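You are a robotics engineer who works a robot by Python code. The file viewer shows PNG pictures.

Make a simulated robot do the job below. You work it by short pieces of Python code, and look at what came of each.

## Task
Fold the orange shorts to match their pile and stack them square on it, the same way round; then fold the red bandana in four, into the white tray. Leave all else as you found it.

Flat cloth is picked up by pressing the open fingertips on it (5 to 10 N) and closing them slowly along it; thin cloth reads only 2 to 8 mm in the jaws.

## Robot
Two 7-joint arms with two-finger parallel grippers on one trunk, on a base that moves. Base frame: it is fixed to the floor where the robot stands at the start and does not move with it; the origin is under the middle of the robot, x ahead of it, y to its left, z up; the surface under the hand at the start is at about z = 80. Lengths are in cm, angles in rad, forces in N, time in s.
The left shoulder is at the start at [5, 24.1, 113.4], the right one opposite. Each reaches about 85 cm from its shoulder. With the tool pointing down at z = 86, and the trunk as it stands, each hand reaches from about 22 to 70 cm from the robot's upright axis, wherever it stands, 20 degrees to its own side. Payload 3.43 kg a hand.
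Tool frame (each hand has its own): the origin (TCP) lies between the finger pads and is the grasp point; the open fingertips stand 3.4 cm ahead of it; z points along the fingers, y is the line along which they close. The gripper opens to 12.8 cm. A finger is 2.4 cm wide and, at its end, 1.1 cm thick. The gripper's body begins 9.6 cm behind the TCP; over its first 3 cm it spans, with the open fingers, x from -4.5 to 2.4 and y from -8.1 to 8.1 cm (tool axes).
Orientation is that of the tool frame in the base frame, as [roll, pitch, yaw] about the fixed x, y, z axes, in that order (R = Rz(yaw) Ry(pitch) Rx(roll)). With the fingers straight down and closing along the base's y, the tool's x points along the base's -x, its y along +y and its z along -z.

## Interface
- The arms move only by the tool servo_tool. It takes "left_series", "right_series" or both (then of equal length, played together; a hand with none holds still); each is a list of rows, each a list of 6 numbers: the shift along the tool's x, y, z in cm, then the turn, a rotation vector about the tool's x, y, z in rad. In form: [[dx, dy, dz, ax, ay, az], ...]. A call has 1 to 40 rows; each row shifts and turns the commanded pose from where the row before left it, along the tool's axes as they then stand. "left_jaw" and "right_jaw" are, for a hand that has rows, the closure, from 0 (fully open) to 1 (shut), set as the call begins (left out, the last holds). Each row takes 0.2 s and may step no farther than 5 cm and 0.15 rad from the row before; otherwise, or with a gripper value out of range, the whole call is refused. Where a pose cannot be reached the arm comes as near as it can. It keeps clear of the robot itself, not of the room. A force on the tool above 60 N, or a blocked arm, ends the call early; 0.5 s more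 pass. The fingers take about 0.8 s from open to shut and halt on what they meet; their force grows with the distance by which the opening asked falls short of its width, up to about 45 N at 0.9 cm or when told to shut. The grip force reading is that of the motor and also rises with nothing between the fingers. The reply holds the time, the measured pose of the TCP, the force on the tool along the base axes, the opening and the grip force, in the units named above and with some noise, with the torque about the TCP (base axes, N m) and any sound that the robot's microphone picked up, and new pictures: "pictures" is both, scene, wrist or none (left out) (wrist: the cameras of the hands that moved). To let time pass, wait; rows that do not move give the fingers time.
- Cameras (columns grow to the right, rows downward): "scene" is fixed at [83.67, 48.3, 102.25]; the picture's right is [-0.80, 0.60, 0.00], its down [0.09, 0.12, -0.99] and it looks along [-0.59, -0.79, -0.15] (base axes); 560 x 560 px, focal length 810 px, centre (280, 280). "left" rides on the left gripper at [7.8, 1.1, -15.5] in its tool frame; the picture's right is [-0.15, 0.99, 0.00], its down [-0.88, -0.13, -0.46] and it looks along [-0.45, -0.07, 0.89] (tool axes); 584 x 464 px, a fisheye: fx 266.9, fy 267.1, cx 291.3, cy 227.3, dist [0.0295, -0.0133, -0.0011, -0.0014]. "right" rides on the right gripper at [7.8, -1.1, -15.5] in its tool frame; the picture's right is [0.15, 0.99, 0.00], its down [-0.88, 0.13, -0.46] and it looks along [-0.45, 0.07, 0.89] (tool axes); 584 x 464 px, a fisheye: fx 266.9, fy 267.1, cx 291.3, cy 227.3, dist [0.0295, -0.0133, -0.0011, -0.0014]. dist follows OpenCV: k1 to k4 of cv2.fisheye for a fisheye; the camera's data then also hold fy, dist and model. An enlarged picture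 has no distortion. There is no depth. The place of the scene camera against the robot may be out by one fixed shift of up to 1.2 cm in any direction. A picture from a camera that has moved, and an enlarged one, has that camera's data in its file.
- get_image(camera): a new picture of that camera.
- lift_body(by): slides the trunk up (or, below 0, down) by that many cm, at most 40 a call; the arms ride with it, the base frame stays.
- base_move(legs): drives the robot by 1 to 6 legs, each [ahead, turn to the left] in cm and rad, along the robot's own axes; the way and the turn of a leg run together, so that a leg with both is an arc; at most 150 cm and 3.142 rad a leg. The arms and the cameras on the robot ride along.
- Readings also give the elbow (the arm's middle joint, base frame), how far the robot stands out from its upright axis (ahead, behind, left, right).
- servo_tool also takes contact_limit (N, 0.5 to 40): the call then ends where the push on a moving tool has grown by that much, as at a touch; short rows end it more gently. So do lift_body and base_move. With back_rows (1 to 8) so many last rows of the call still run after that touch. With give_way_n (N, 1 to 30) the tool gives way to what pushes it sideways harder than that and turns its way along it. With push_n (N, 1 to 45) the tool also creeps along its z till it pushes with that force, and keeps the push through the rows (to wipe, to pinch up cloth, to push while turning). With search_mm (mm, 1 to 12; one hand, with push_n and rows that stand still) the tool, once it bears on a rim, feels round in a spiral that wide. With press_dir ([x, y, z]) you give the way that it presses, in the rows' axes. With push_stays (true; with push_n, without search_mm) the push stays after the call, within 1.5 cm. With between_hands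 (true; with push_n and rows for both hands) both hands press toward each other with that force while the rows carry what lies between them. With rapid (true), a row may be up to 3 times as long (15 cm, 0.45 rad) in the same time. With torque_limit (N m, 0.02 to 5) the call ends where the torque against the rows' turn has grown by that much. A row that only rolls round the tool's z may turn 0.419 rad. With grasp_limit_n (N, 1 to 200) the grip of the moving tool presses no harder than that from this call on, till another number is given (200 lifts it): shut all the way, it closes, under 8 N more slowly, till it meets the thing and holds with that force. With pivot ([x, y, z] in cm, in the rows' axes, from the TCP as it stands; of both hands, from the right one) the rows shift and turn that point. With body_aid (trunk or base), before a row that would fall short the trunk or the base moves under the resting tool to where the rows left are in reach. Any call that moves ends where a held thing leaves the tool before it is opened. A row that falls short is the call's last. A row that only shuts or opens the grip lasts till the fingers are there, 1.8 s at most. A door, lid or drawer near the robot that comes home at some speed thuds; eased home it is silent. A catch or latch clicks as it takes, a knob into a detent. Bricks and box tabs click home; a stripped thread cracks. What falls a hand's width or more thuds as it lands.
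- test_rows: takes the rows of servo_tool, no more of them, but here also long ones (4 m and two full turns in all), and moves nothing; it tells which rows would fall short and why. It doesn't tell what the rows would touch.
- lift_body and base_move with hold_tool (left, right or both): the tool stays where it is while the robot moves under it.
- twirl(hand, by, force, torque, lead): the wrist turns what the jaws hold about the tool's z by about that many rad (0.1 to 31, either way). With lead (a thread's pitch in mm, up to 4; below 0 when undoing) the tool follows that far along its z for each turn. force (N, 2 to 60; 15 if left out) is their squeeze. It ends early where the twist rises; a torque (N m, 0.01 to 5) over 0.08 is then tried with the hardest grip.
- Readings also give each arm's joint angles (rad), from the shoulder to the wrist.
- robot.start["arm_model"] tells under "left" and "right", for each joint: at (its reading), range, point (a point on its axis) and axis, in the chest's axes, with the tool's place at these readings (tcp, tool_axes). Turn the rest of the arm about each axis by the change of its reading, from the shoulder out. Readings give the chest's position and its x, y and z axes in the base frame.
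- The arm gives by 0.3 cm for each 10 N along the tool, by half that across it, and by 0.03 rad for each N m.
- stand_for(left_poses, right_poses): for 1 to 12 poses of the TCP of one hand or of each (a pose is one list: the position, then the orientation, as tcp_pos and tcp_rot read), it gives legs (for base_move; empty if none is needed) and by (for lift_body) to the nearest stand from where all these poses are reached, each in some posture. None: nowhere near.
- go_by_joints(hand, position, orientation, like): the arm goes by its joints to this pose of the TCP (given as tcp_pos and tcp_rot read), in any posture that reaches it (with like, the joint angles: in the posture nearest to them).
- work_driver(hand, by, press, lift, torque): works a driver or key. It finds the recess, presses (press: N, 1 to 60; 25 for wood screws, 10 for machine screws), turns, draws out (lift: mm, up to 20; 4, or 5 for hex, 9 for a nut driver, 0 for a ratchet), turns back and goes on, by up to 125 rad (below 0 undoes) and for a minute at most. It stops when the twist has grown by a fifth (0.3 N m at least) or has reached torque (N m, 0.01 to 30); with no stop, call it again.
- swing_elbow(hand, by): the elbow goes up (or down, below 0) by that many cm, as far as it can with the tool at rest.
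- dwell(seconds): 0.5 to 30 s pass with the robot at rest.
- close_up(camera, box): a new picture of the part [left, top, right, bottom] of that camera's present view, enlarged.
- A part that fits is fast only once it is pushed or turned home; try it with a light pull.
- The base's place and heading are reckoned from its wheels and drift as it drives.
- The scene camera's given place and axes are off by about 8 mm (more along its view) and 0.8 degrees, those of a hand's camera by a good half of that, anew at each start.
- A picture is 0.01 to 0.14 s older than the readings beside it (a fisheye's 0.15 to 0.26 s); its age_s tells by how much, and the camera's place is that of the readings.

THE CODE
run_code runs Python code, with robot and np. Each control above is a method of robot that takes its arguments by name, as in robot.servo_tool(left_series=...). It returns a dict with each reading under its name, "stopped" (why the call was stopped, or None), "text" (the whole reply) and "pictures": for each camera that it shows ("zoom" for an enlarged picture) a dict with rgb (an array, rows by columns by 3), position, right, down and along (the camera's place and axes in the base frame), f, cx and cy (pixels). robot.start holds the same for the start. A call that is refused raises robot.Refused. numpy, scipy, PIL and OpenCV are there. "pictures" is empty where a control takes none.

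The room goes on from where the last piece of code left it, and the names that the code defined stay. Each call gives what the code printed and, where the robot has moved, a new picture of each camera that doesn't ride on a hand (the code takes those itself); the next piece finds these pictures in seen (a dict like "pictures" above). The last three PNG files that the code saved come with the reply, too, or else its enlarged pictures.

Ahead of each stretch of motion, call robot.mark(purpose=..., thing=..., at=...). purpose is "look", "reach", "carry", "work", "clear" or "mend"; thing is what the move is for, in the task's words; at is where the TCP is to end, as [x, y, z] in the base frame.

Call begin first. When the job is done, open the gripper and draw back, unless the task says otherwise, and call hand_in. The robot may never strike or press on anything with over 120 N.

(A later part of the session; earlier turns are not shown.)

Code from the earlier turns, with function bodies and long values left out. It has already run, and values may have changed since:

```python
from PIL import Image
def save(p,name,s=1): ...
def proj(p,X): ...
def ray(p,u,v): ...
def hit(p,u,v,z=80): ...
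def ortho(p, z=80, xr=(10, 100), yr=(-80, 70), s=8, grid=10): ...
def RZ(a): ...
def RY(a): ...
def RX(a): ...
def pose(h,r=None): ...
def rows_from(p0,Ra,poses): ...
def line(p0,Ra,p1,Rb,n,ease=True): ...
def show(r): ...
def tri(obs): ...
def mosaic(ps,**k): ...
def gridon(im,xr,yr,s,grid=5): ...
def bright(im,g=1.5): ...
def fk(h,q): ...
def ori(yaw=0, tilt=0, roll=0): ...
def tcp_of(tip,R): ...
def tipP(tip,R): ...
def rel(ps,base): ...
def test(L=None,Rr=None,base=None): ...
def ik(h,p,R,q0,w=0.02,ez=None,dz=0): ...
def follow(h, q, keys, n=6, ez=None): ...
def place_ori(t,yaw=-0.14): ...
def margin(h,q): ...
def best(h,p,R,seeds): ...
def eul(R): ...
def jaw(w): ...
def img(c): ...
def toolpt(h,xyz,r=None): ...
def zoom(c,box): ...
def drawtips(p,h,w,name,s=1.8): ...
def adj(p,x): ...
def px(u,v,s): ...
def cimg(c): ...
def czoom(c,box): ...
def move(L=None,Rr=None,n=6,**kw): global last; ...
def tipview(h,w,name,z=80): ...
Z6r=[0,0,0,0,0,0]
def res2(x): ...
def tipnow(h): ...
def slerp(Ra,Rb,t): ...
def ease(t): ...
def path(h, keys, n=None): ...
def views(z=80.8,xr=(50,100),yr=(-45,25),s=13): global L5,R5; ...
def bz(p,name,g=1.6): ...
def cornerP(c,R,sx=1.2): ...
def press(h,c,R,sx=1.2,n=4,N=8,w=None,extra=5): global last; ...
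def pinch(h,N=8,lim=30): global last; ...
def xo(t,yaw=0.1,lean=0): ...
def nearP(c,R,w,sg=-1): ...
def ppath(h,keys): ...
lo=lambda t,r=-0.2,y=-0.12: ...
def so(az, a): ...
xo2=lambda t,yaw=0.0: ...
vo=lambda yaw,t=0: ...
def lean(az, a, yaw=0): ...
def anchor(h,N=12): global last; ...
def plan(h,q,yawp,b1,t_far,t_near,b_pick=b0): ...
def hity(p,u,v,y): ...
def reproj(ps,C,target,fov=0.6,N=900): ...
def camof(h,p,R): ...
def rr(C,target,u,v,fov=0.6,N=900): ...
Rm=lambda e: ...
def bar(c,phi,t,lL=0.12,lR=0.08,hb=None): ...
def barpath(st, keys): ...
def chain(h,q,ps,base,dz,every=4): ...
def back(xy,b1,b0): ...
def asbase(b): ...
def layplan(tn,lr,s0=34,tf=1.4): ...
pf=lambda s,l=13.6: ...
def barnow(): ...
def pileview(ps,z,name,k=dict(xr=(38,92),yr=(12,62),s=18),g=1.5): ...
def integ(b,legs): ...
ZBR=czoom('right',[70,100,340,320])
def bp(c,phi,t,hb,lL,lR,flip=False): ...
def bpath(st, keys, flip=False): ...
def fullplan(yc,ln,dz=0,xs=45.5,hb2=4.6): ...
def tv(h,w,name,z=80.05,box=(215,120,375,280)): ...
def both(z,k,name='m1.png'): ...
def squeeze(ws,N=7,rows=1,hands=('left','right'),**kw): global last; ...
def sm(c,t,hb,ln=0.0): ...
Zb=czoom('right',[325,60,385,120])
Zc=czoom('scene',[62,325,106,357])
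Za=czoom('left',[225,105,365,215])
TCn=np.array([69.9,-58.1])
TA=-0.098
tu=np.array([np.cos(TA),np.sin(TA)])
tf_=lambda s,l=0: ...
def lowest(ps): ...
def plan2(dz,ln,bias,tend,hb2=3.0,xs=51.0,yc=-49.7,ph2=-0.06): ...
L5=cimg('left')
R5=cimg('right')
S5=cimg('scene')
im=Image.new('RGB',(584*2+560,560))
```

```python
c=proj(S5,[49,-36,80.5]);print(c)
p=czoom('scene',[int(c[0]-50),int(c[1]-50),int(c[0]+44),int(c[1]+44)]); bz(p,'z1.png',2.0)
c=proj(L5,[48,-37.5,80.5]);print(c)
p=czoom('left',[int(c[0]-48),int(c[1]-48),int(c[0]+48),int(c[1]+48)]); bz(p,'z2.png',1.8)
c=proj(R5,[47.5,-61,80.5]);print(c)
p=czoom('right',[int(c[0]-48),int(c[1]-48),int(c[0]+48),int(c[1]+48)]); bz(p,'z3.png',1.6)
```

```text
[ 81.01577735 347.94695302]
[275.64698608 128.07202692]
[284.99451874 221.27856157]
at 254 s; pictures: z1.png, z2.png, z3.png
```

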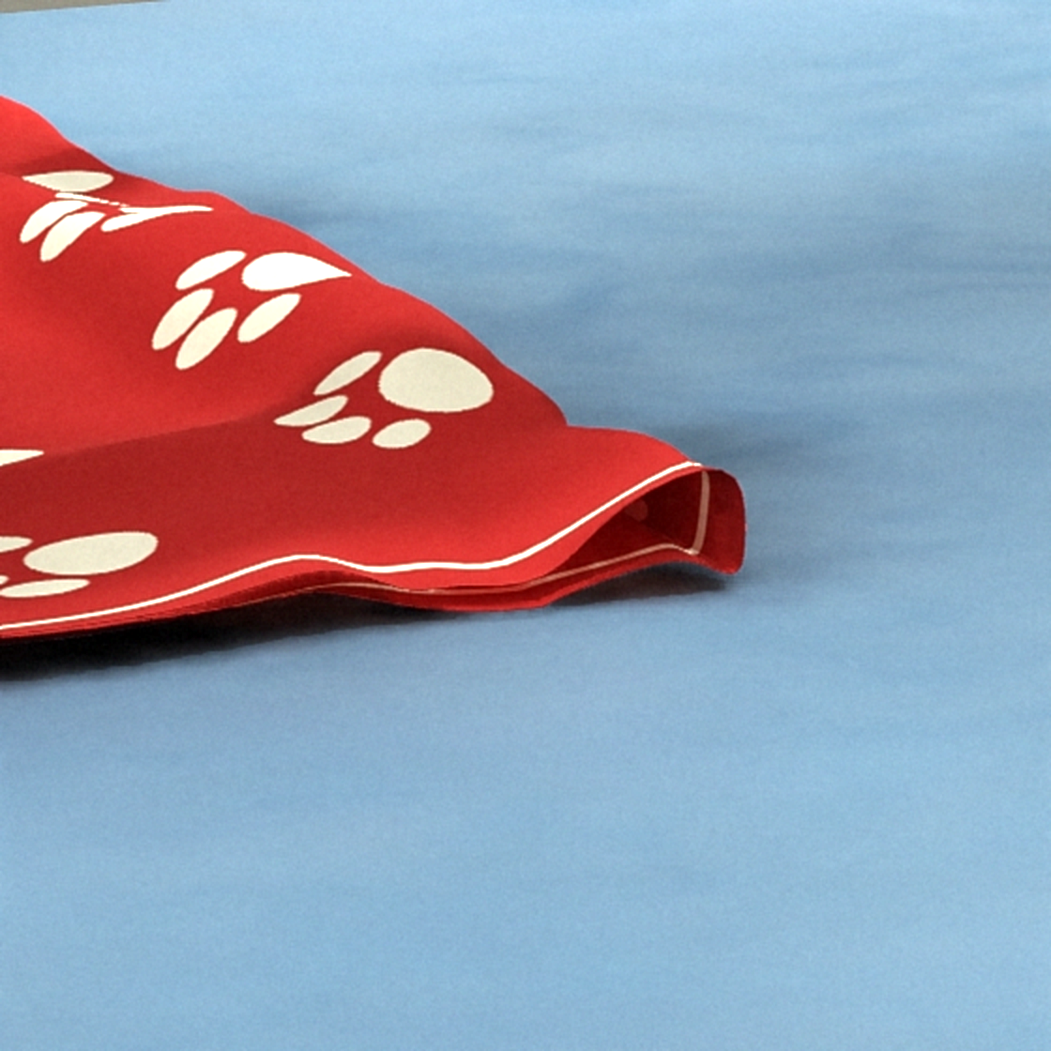

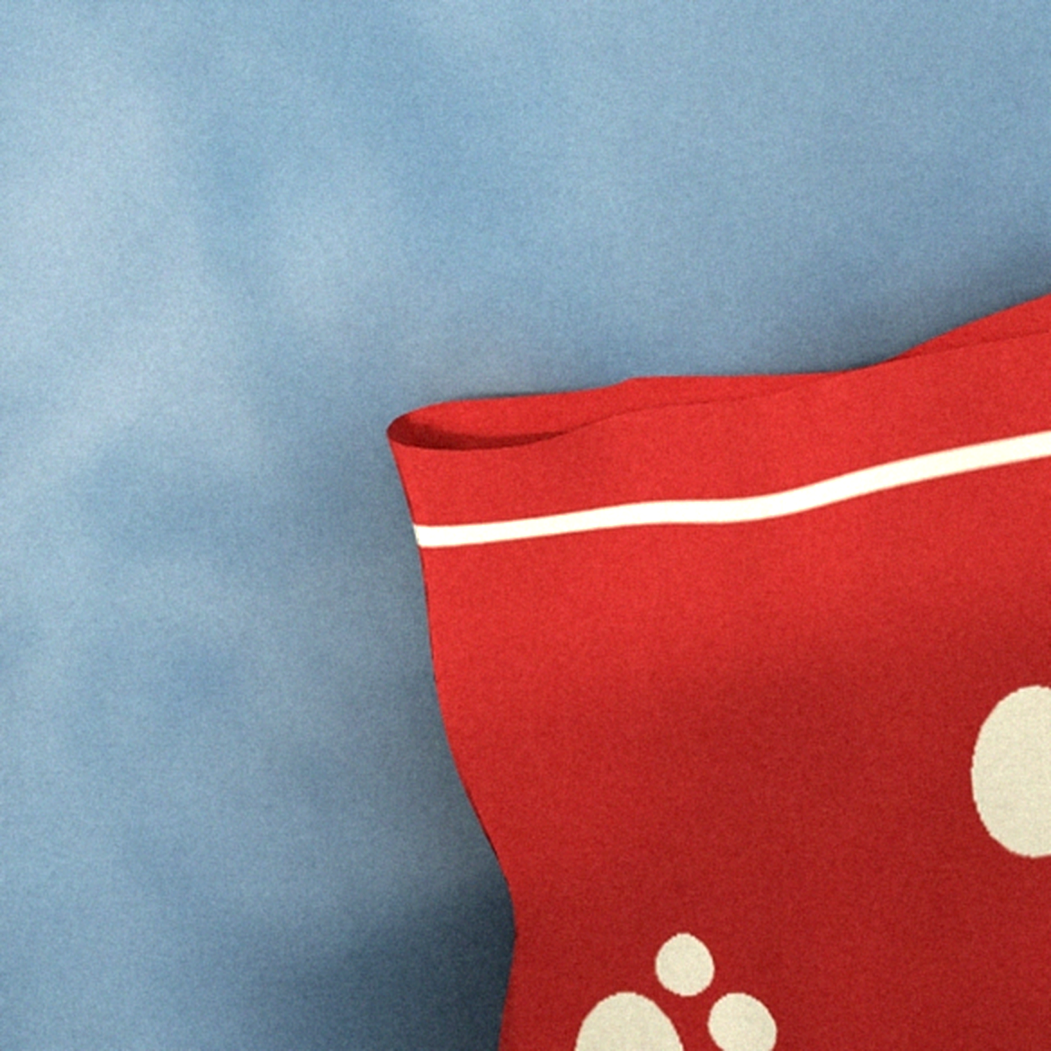

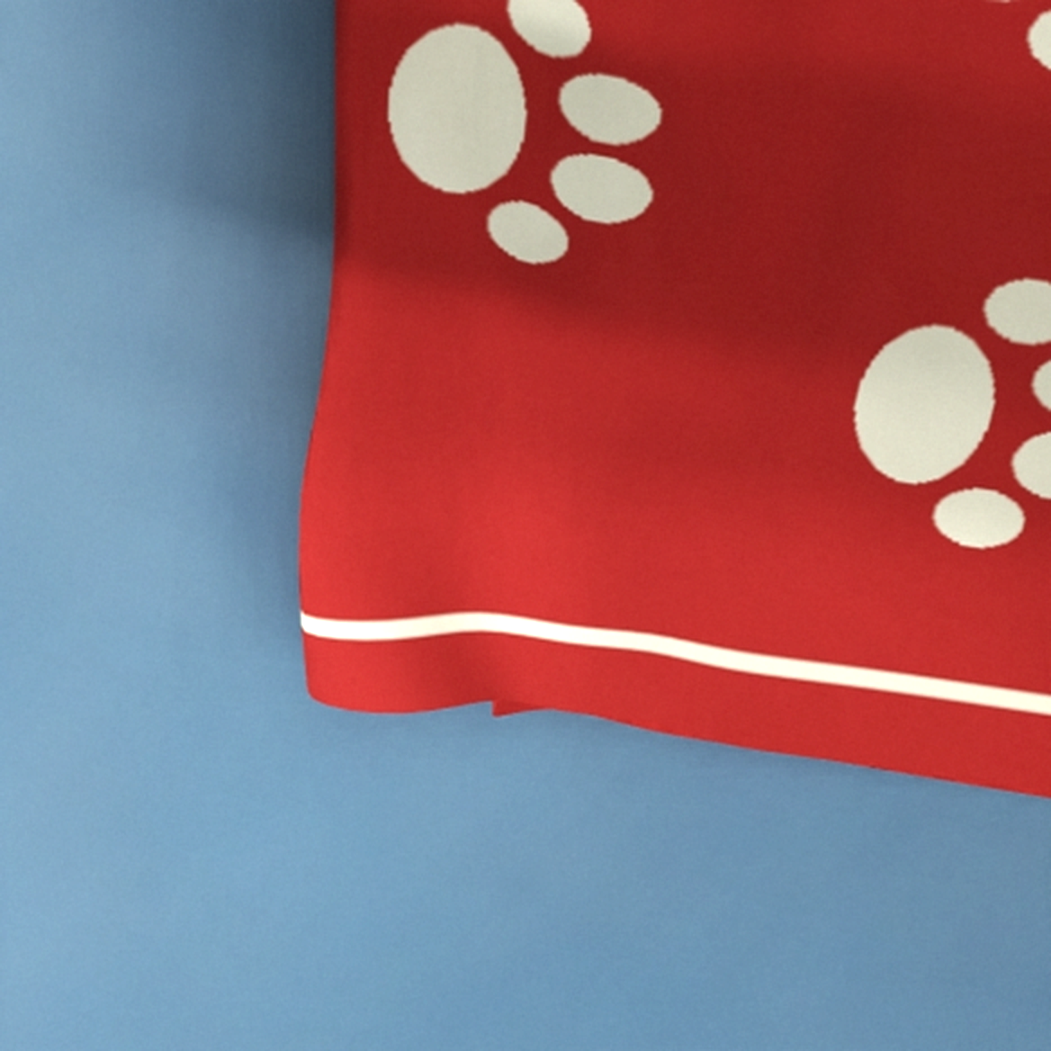

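```python
import os,time
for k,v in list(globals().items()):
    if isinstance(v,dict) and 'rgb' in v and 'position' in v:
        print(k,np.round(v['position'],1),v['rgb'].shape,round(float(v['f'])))
fs=sorted([f for f in os.listdir('.') if f.endswith('.png')],key=os.path.getmtime)
print(os.getcwd())
for f in fs[-40:]: print(f,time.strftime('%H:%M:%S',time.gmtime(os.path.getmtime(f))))
```

```text
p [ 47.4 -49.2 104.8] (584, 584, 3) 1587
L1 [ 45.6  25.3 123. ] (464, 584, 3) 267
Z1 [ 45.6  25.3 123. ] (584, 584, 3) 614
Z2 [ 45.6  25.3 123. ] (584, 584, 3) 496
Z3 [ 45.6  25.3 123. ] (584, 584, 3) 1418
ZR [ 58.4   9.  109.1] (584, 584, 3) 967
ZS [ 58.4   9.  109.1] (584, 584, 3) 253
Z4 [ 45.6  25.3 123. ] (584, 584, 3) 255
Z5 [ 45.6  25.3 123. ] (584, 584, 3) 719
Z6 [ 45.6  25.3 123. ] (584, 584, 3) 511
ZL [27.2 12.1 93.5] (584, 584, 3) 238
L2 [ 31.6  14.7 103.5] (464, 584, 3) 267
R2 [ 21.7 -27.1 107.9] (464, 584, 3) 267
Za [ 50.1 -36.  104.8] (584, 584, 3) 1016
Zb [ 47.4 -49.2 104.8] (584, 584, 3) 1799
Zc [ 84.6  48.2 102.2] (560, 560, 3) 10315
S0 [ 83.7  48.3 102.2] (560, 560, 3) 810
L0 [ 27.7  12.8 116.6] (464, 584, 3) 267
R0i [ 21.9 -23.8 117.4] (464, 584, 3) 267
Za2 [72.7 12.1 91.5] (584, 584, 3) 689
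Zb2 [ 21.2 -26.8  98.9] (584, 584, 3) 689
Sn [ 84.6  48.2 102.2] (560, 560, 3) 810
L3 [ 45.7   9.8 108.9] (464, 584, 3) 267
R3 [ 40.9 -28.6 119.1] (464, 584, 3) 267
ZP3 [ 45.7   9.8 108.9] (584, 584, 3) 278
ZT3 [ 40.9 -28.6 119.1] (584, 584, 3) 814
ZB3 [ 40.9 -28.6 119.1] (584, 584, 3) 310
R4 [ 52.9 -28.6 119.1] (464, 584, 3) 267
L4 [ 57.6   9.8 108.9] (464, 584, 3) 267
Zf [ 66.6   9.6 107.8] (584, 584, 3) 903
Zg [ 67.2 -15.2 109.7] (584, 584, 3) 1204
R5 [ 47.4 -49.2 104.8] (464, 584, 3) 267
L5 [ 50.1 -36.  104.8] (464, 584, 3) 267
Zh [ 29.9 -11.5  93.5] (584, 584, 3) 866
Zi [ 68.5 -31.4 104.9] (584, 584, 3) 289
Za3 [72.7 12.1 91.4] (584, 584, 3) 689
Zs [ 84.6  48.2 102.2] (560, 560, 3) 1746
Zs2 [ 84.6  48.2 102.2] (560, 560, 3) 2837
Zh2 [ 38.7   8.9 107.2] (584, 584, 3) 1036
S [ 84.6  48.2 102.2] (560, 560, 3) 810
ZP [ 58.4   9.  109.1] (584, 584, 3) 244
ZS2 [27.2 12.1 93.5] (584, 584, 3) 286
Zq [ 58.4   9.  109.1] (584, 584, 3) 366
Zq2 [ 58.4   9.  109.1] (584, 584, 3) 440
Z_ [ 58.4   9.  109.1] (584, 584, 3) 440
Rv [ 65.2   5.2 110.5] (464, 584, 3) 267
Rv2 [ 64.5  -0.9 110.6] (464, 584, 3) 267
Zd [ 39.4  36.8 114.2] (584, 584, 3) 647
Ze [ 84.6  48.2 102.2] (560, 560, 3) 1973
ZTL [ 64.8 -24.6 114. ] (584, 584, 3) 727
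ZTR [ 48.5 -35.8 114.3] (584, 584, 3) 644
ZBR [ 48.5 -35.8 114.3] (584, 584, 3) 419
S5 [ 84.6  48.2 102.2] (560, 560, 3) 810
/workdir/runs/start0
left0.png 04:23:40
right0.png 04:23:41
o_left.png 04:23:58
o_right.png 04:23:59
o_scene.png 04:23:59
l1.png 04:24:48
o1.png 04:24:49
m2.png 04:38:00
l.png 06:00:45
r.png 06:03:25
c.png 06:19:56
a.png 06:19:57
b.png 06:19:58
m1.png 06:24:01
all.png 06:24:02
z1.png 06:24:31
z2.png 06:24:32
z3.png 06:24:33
at 254 s; pictures: none, as the robot has not moved
```

```python
k=dict(xr=(25,66),yr=(-70,-30),s=22)
a=gridon(bright(mosaic([ZBR],z=80.1,**k),1.3),**k); b=gridon(bright(mosaic([L5,R5][::-1][:1],z=80.2,**k),1.3),**k)
im=Image.new('RGB',(a.width*2,a.height));im.paste(a,(0,0));im.paste(b,(a.width,0));im.save('m1.png')
Image.open('l.png').save('z1.png'); Image.open('r.png').save('z2.png')
```

```text
at 254 s; pictures: m1.png, z1.png, z2.png
```

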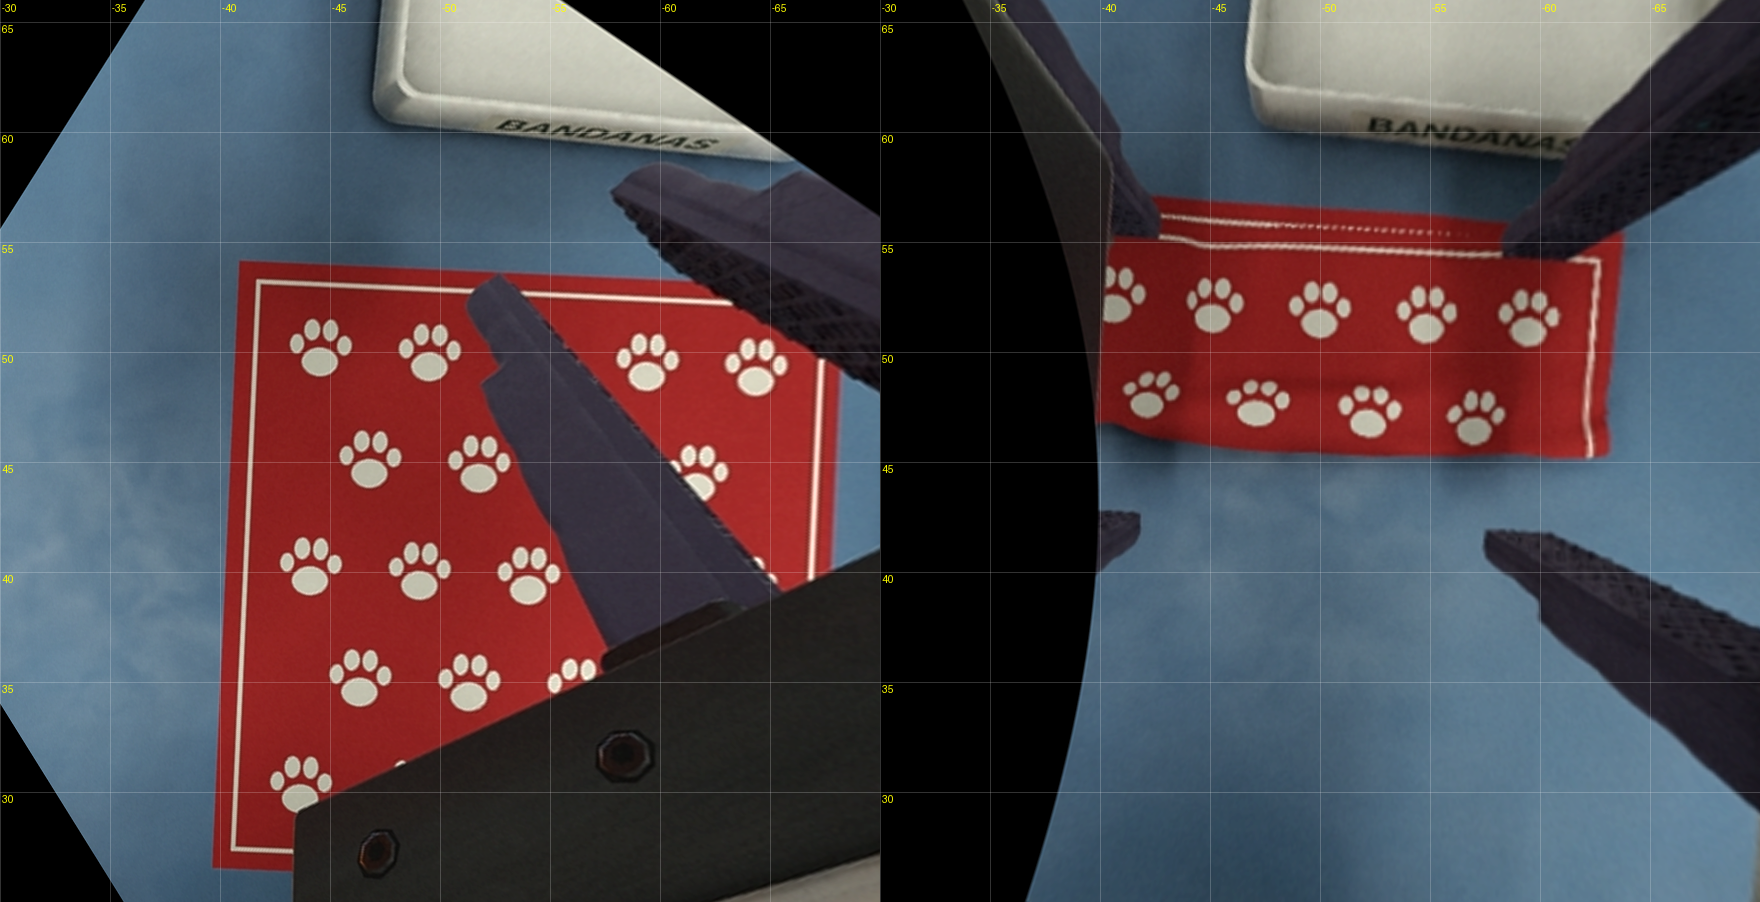

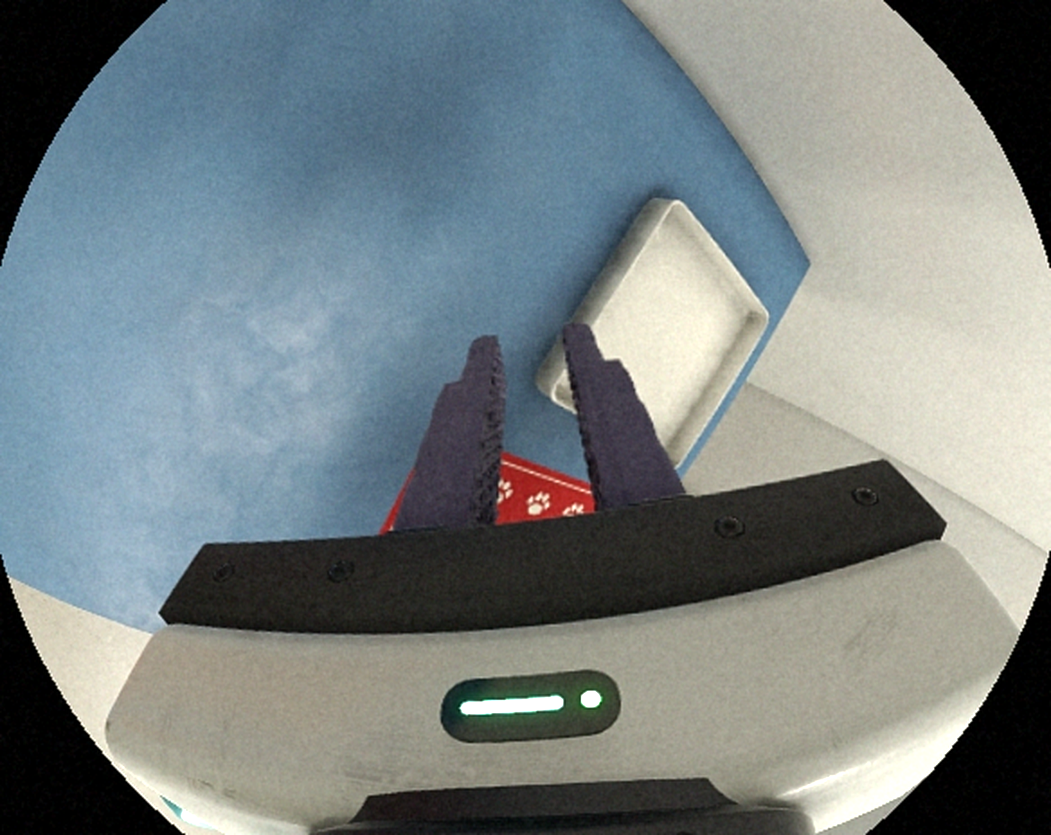

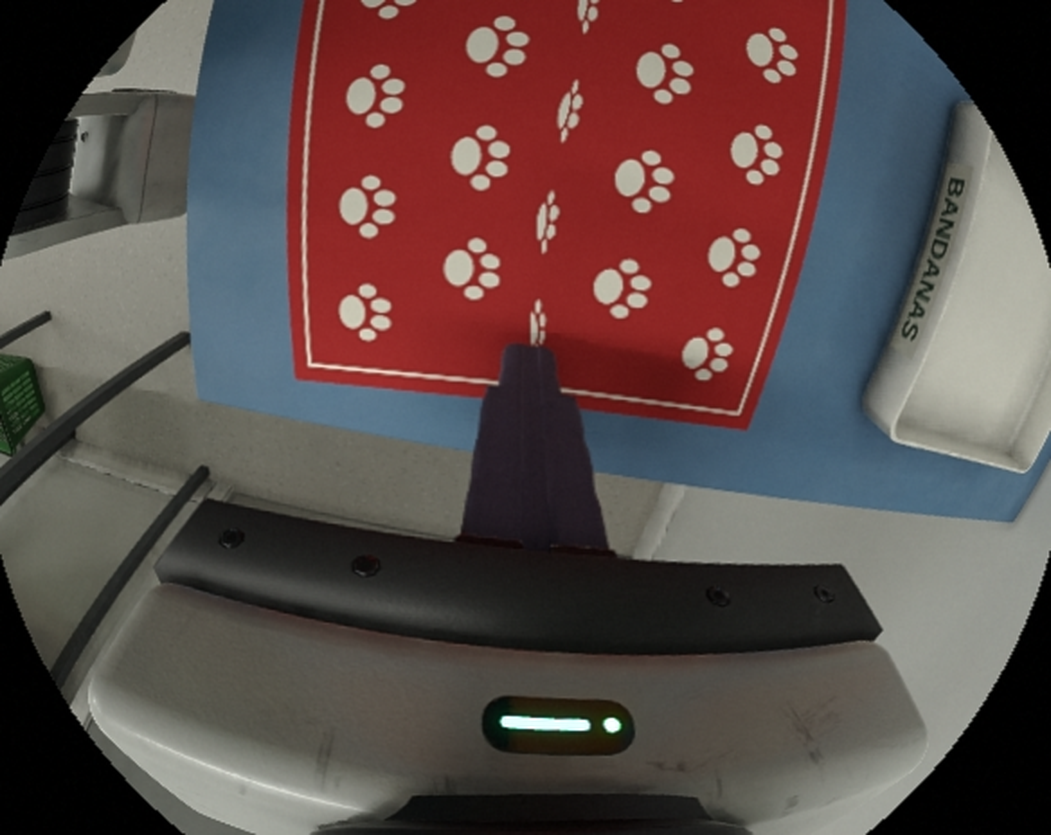

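```python
from scipy.spatial import cKDTree
def boxpts(xr,yr,zr,st=1.0):
    g=[np.linspace(a,b,max(2,int(np.ceil((b-a)/st))+1)) for a,b in (xr,yr,zr)]
    P=np.stack(np.meshgrid(*g,indexing='ij'),-1).reshape(-1,3)
    m=np.zeros(len(P),bool)
    for i,(a,b) in enumerate((xr,yr,zr)): m|=np.isclose(P[:,i],a)|np.isclose(P[:,i],b)
    return P[m]
GP=np.vstack([boxpts((-4.5,2.4),(-8.1,8.1),(-12.6,-9.6)),boxpts((-5,4),(-8.1,8.1),(-17,-12.6)),boxpts((-5,5),(-5,5),(-28,-17)),boxpts((5,10.5),(-3.5,3.5),(-19,-13)),boxpts((-1.2,1.2),(-8,8),(-9.6,3.4))])
def clear2(Ls,Rs):
    out=[]
    for (p,A),(q,B) in zip(Ls,Rs):
        out.append(round(float(cKDTree(p+GP@A.T).query(q+GP@B.T)[0].min()),1))
    return out
print('now',clear2([pose('left')],[pose('right')]))
e0=(3.0,0.32,-0.22)
def turnin(zt,n=14,bl=(-3,2.5),br=(4,-2.5),fr=0.86):
    l2,r2=bp((51.0,-49.7,zt),-0.06,0,*e0,flip=True)
    Ls=[];Rs=[]
    for i in range(1,n+1):
        s=i/n; sr=min(1,s/fr); b=np.sin(np.pi*s)
        for h,(q,Q),bb,out in (('left',l2,bl,Ls),('right',r2,br,Rs)):
            p,A=pose(h); out.append((p+(q-p)*s+b*np.array([*bb,0]),slerp(A,Q,sr)))
    return Ls,Rs
for kw in [dict(bl=(0,0),br=(0,0),fr=1),dict(),dict(bl=(-2,2),br=(3,-2)),dict(bl=(-4,2),br=(3,-2))]:
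    Ls,Rs=turnin(92,**kw); print(kw,clear2(Ls,Rs),test(Ls,Rs)[:300])
```

```text
now [0.1]
{'bl': (0, 0), 'br': (0, 0), 'fr': 1} [0.1, 0.1, 0.1, 0.1, 0.1, 0.1, 0.2, 0.0, 0.1, 0.2, 0.2, 0.2, 1.6, 3.7] every row is in reach
{} [0.1, 0.3, 1.7, 3.5, 4.6, 5.9, 5.4, 5.0, 4.8, 5.0, 5.3, 5.7, 4.8, 3.7] every row is in reach
{'bl': (-2, 2), 'br': (3, -2)} [0.1, 0.1, 0.8, 2.1, 2.8, 3.9, 3.2, 2.9, 2.8, 3.2, 4.0, 4.8, 4.3, 3.7] every row is in reach
{'bl': (-4, 2), 'br': (3, -2)} [0.1, 0.1, 1.1, 2.8, 3.8, 5.2, 4.7, 4.4, 4.4, 4.7, 5.2, 5.7, 4.7, 3.7] every row is in reach
at 254 s; pictures: scene
```

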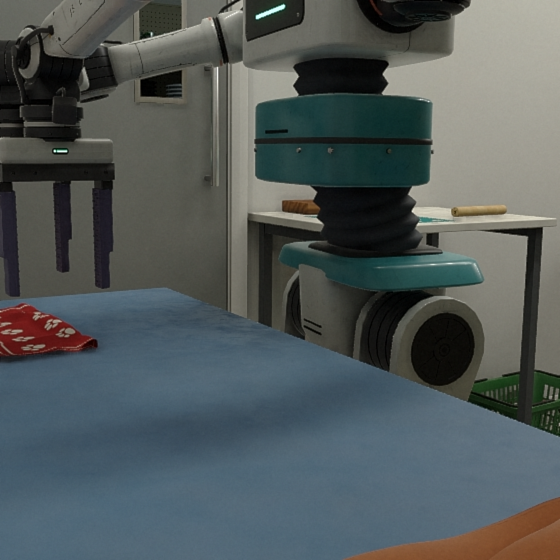

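```python
def turnin(zt,n=15,bl=(-2.5,2.5),br=(3,-2.5)):
    l2,r2=bp((51.0,-49.7,zt),-0.06,0,*e0,flip=True)
    Ls=[];Rs=[]
    for i in range(1,n+1):
        s=i/n; sr=np.clip((i-1)/(n-2),0,1); b=max(0,np.sin(np.pi*s))**0.7 if i<n else 0
        for h,(q,Q),bb,out in (('left',l2,bl,Ls),('right',r2,br,Rs)):
            p,A=pose(h); out.append((p+(q-p)*s+b*np.array([*bb,0]),slerp(A,Q,sr)))
    return Ls,Rs
Ls,Rs=turnin(92.5); print(clear2(Ls,Rs)); t=test(Ls,Rs); print(t[:300])
for h,P in (('left',Ls),('right',Rs)):
    r=np.array(rows_from(*pose(h),P)); print(np.linalg.norm(r[:,:3],axis=1).max(),np.linalg.norm(r[:,3:],axis=1).max())
if t.startswith('every'):
    robot.mark(purpose='reach',thing='red bandana',at=[51.0,-49.7,86.7])
    move(Ls,Rs,left_jaw=jaw(12.4),right_jaw=jaw(9.6))
    print(tipnow('left'),tipnow('right'))
    L5=cimg('left');R5=cimg('right')
    both(80.2,dict(xr=(38,66),yr=(-70,-30),s=22))
```

```text
[0.3, 0.2, 0.4, 1.6, 3.3, 3.7, 4.4, 4.4, 3.6, 3.3, 3.4, 3.8, 4.4, 5.1, 3.7]
every row is in reach
1.5367386819166096 0.12321116356925582
1.5526420654909794 0.12133291377821821
t 257.4 stopped None
left [46.95, -49.51, 95.74] [-3.14, 0.318, 3.086] F [0.4, 3.1, -0.1] w 12.45 g 0.1 el [43.7, -20.4, 126.3]
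right [54.64, -49.86, 95.79] [3.138, 0.218, -0.058] F [0.5, 0.0, 0.6] w 9.5 g 0.0 el [32.8, -63.4, 119.3]
chest [2.58, -41.21, 122.63] base [2.6, -41.41, -0.228]
[ 48.01112484 -49.57447499  92.51047108] [ 53.90519003 -49.82956874  92.47049277]
at 257 s; pictures: scene, m1.png
```

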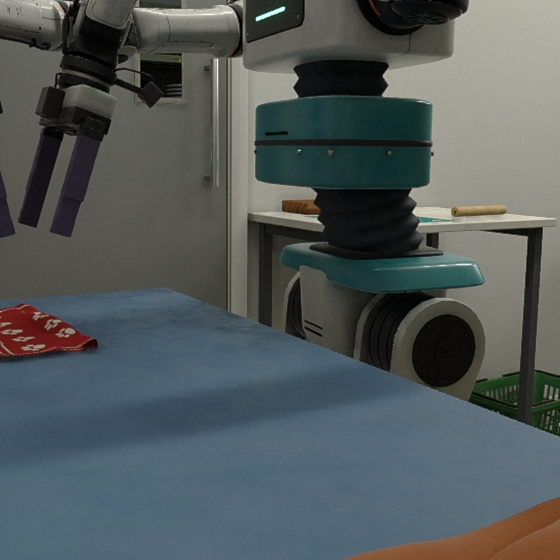

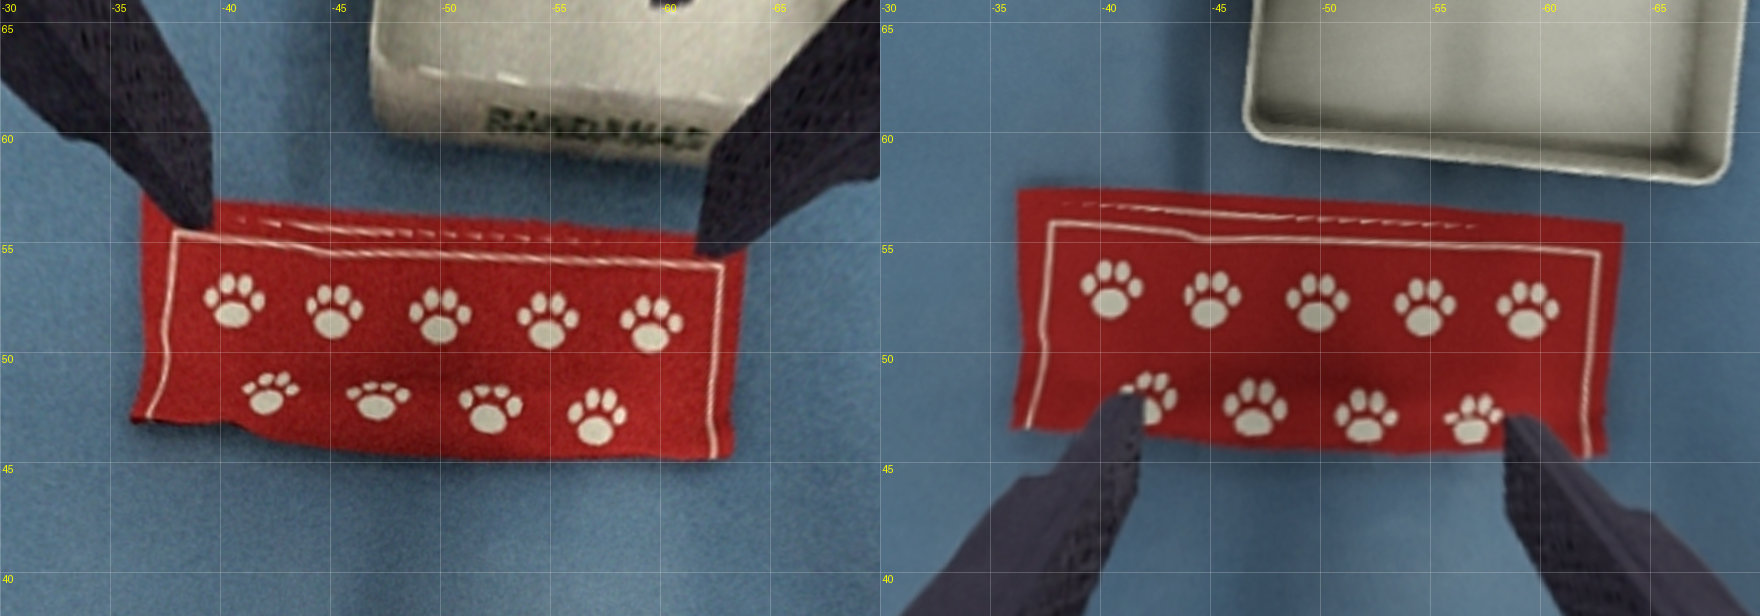

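```python
for h,P,g in (('left',L5,1.7),('right',R5,1.4)):
    c=proj(P,[50,-49.7,80.5]);print(c,P['position'])
    p=czoom(h,[int(c[0]-125),int(c[1]-125),int(c[0]+125),int(c[1]+125)]); bz(p,h+'_z.png',g)
    globals()['ZZ'+h]=p
```

```text
[292.83859672 148.55969416] [ 35.81543808 -48.01588318 108.42343054]
[291.52920982 175.97478763] [ 65.67431027 -49.19030066 109.1122669 ]
at 257 s; pictures: left_z.png, right_z.png
```

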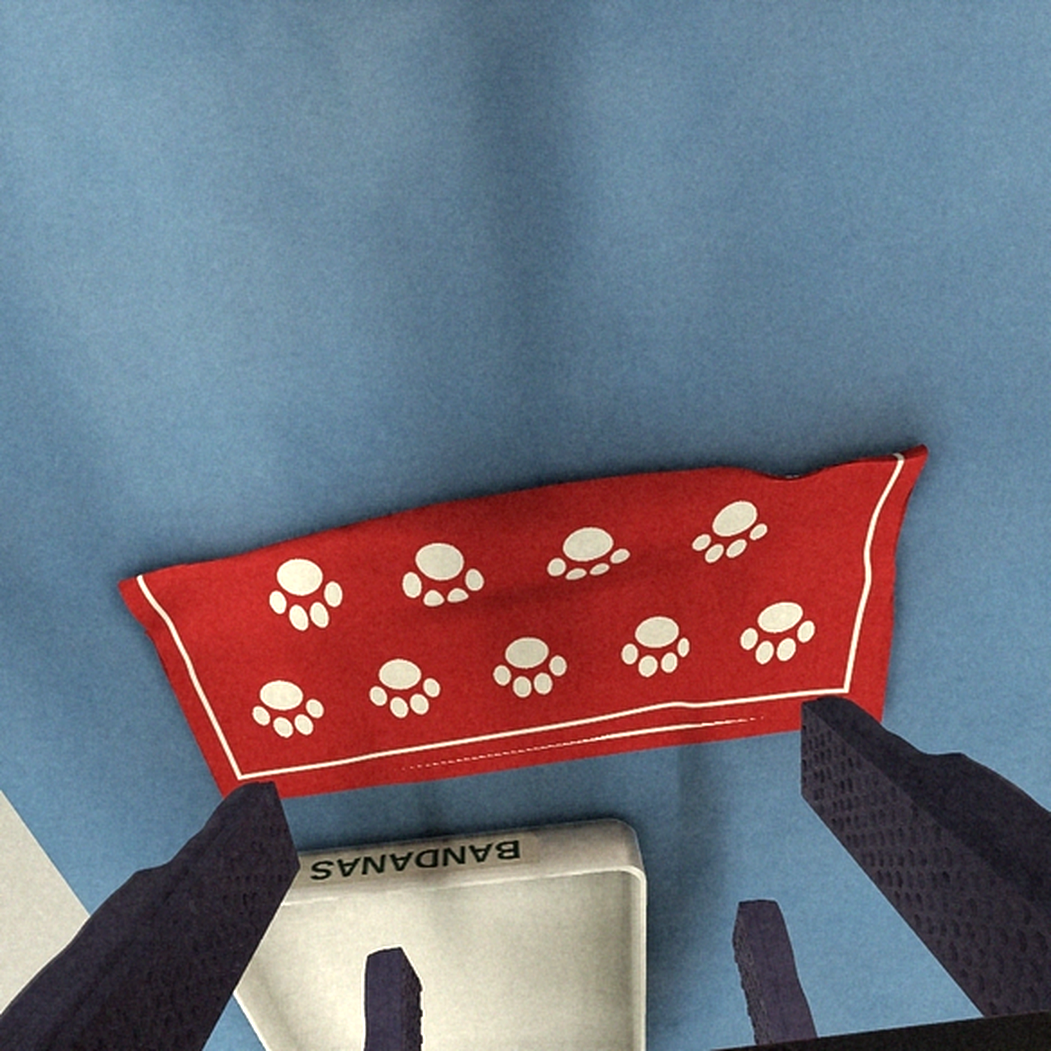

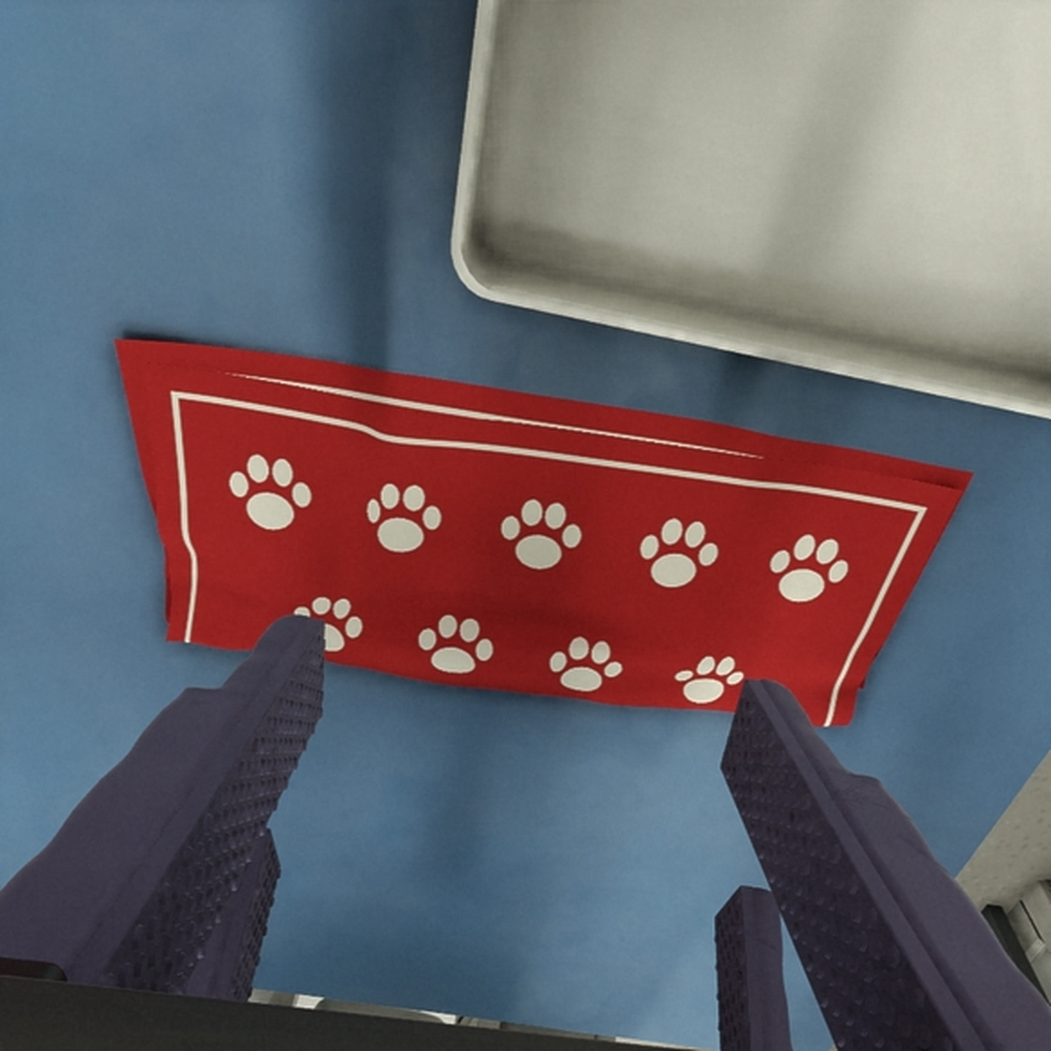

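```python
robot.mark(purpose='reach',thing='red bandana',at=[51.0,-49.8,84.2])
last=robot.lift_body(by=-9); show(last); print(tipnow('left'),tipnow('right'))
l,r=bp((51.0,-49.8,81.0),-0.055,0,*e0,flip=True)
l=(l[0]+np.array([0.4,0,0.2]),l[1])
Ls=line(*pose('left'),*l,3);Rs=line(*pose('right'),*r,3)
t=test(Ls,Rs);print(t[:200])
if t.startswith('every'):
    move(Ls,Rs)
    robot.mark(purpose='mend',thing='red bandana: smooth the gather out of the first fold',at=[43.4,-49.4,83.7])
    anchor('right',12)
    print(tipnow('left'),tipnow('right'))
    L5=cimg('left');R5=cimg('right')
    both(80.2,dict(xr=(38,66),yr=(-70,-30),s=22))
```

```text
t 259.0 stopped None
left [46.93, -49.48, 86.76] [-3.14, 0.319, 3.086] F [-0.7, 1.2, 1.6] w 12.45 g 0.0 el [43.7, -20.4, 117.5]
right [54.66, -49.89, 86.85] [3.14, 0.218, -0.058] F [0.9, 1.0, 1.0] w 9.5 g 0.0 el [32.8, -63.4, 110.2]
chest [2.55, -41.22, 113.54] base [2.6, -41.41, -0.228]
[ 47.99434884 -49.54465441  83.53153576] [ 53.9255804  -49.85277997  83.53047556]
every row is in reach
t 260.0 stopped None
left [47.36, -49.54, 84.42] [-3.14, 0.318, 3.086] F [0.1, 1.3, 2.0] w 12.45 g 0.0 el [43.8, -20.7, 116.1]
right [54.73, -49.98, 84.22] [3.14, 0.22, -0.058] F [0.9, 0.4, 1.6] w 9.5 g 0.0 el [32.6, -62.7, 109.1]
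chest [2.57, -41.23, 113.54] base [2.6, -41.41, -0.228]
right anchored [ 53.97 -49.92  80.32] [-0.9, 0.0, 11.8] None
[ 48.34434884 -49.58465441  81.18153576] [ 53.97224695 -49.92243714  80.31901151]
at 261 s; pictures: scene, m1.png
```

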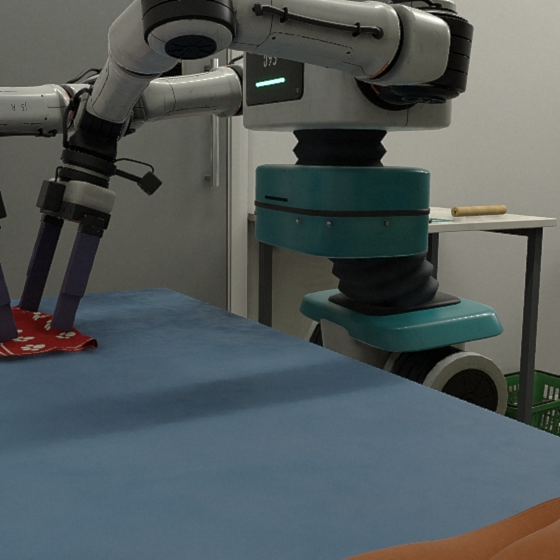

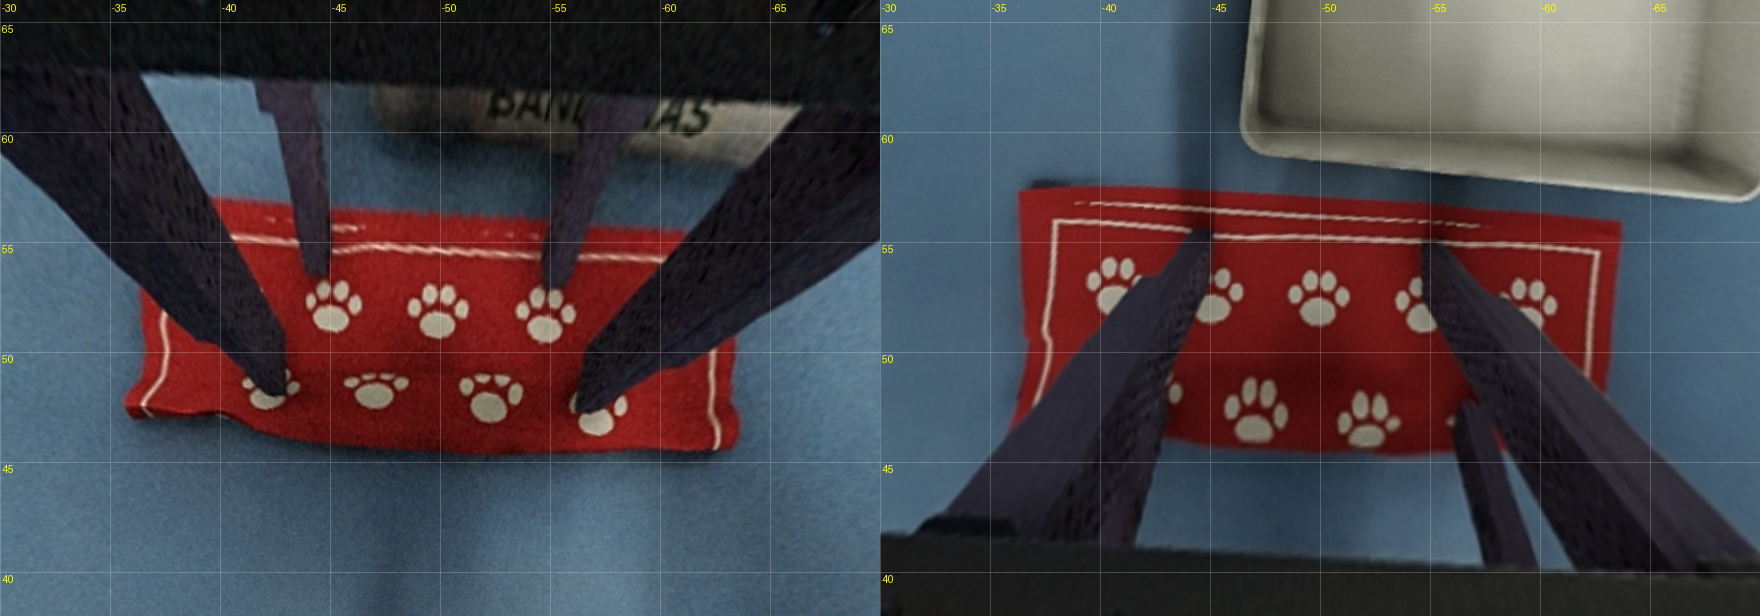

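```python
def stroke(h,vec,n,N=5,pre=0):
    global last
    A=pose(h)[1]; d=A.T@np.array([0,0,-1.]); s=A.T@(np.array(vec,float)/n)
    rows=([list(map(float,d*0.3))+[0,0,0]]+[Z6r]*(pre-1) if pre else [])+[list(map(float,s))+[0,0,0]]*n
    last=robot.servo_tool(**{h+'_series':rows},push_n=N,press_dir=d.tolist())
    print(h,tipnow(h).round(2),last[h+'_ft_force'],last['stopped'],last['time'])
eb=np.array([np.cos(-0.055),np.sin(-0.055),0])
stroke('left',-2.0*eb,5,N=5,pre=3)
print(tipnow('right'),last['right_ft_force'])
L5=cimg('left');R5=cimg('right')
both(80.2,dict(xr=(38,66),yr=(-70,-30),s=22))
c=proj(S5,[49,-36,80.5]);p=czoom('scene',[0,int(c[1]-80),140,int(c[1]+60)]); bz(p,'z1.png',2.0)
```

```text
left [ 46.33 -49.53  80.47] [1.7, 1.3, 1.4] None 263.2
[ 53.96561799 -49.92204557  80.32047556] [-1.0, 0.1, 11.5]
at 263 s; pictures: scene, m1.png, z1.png
```

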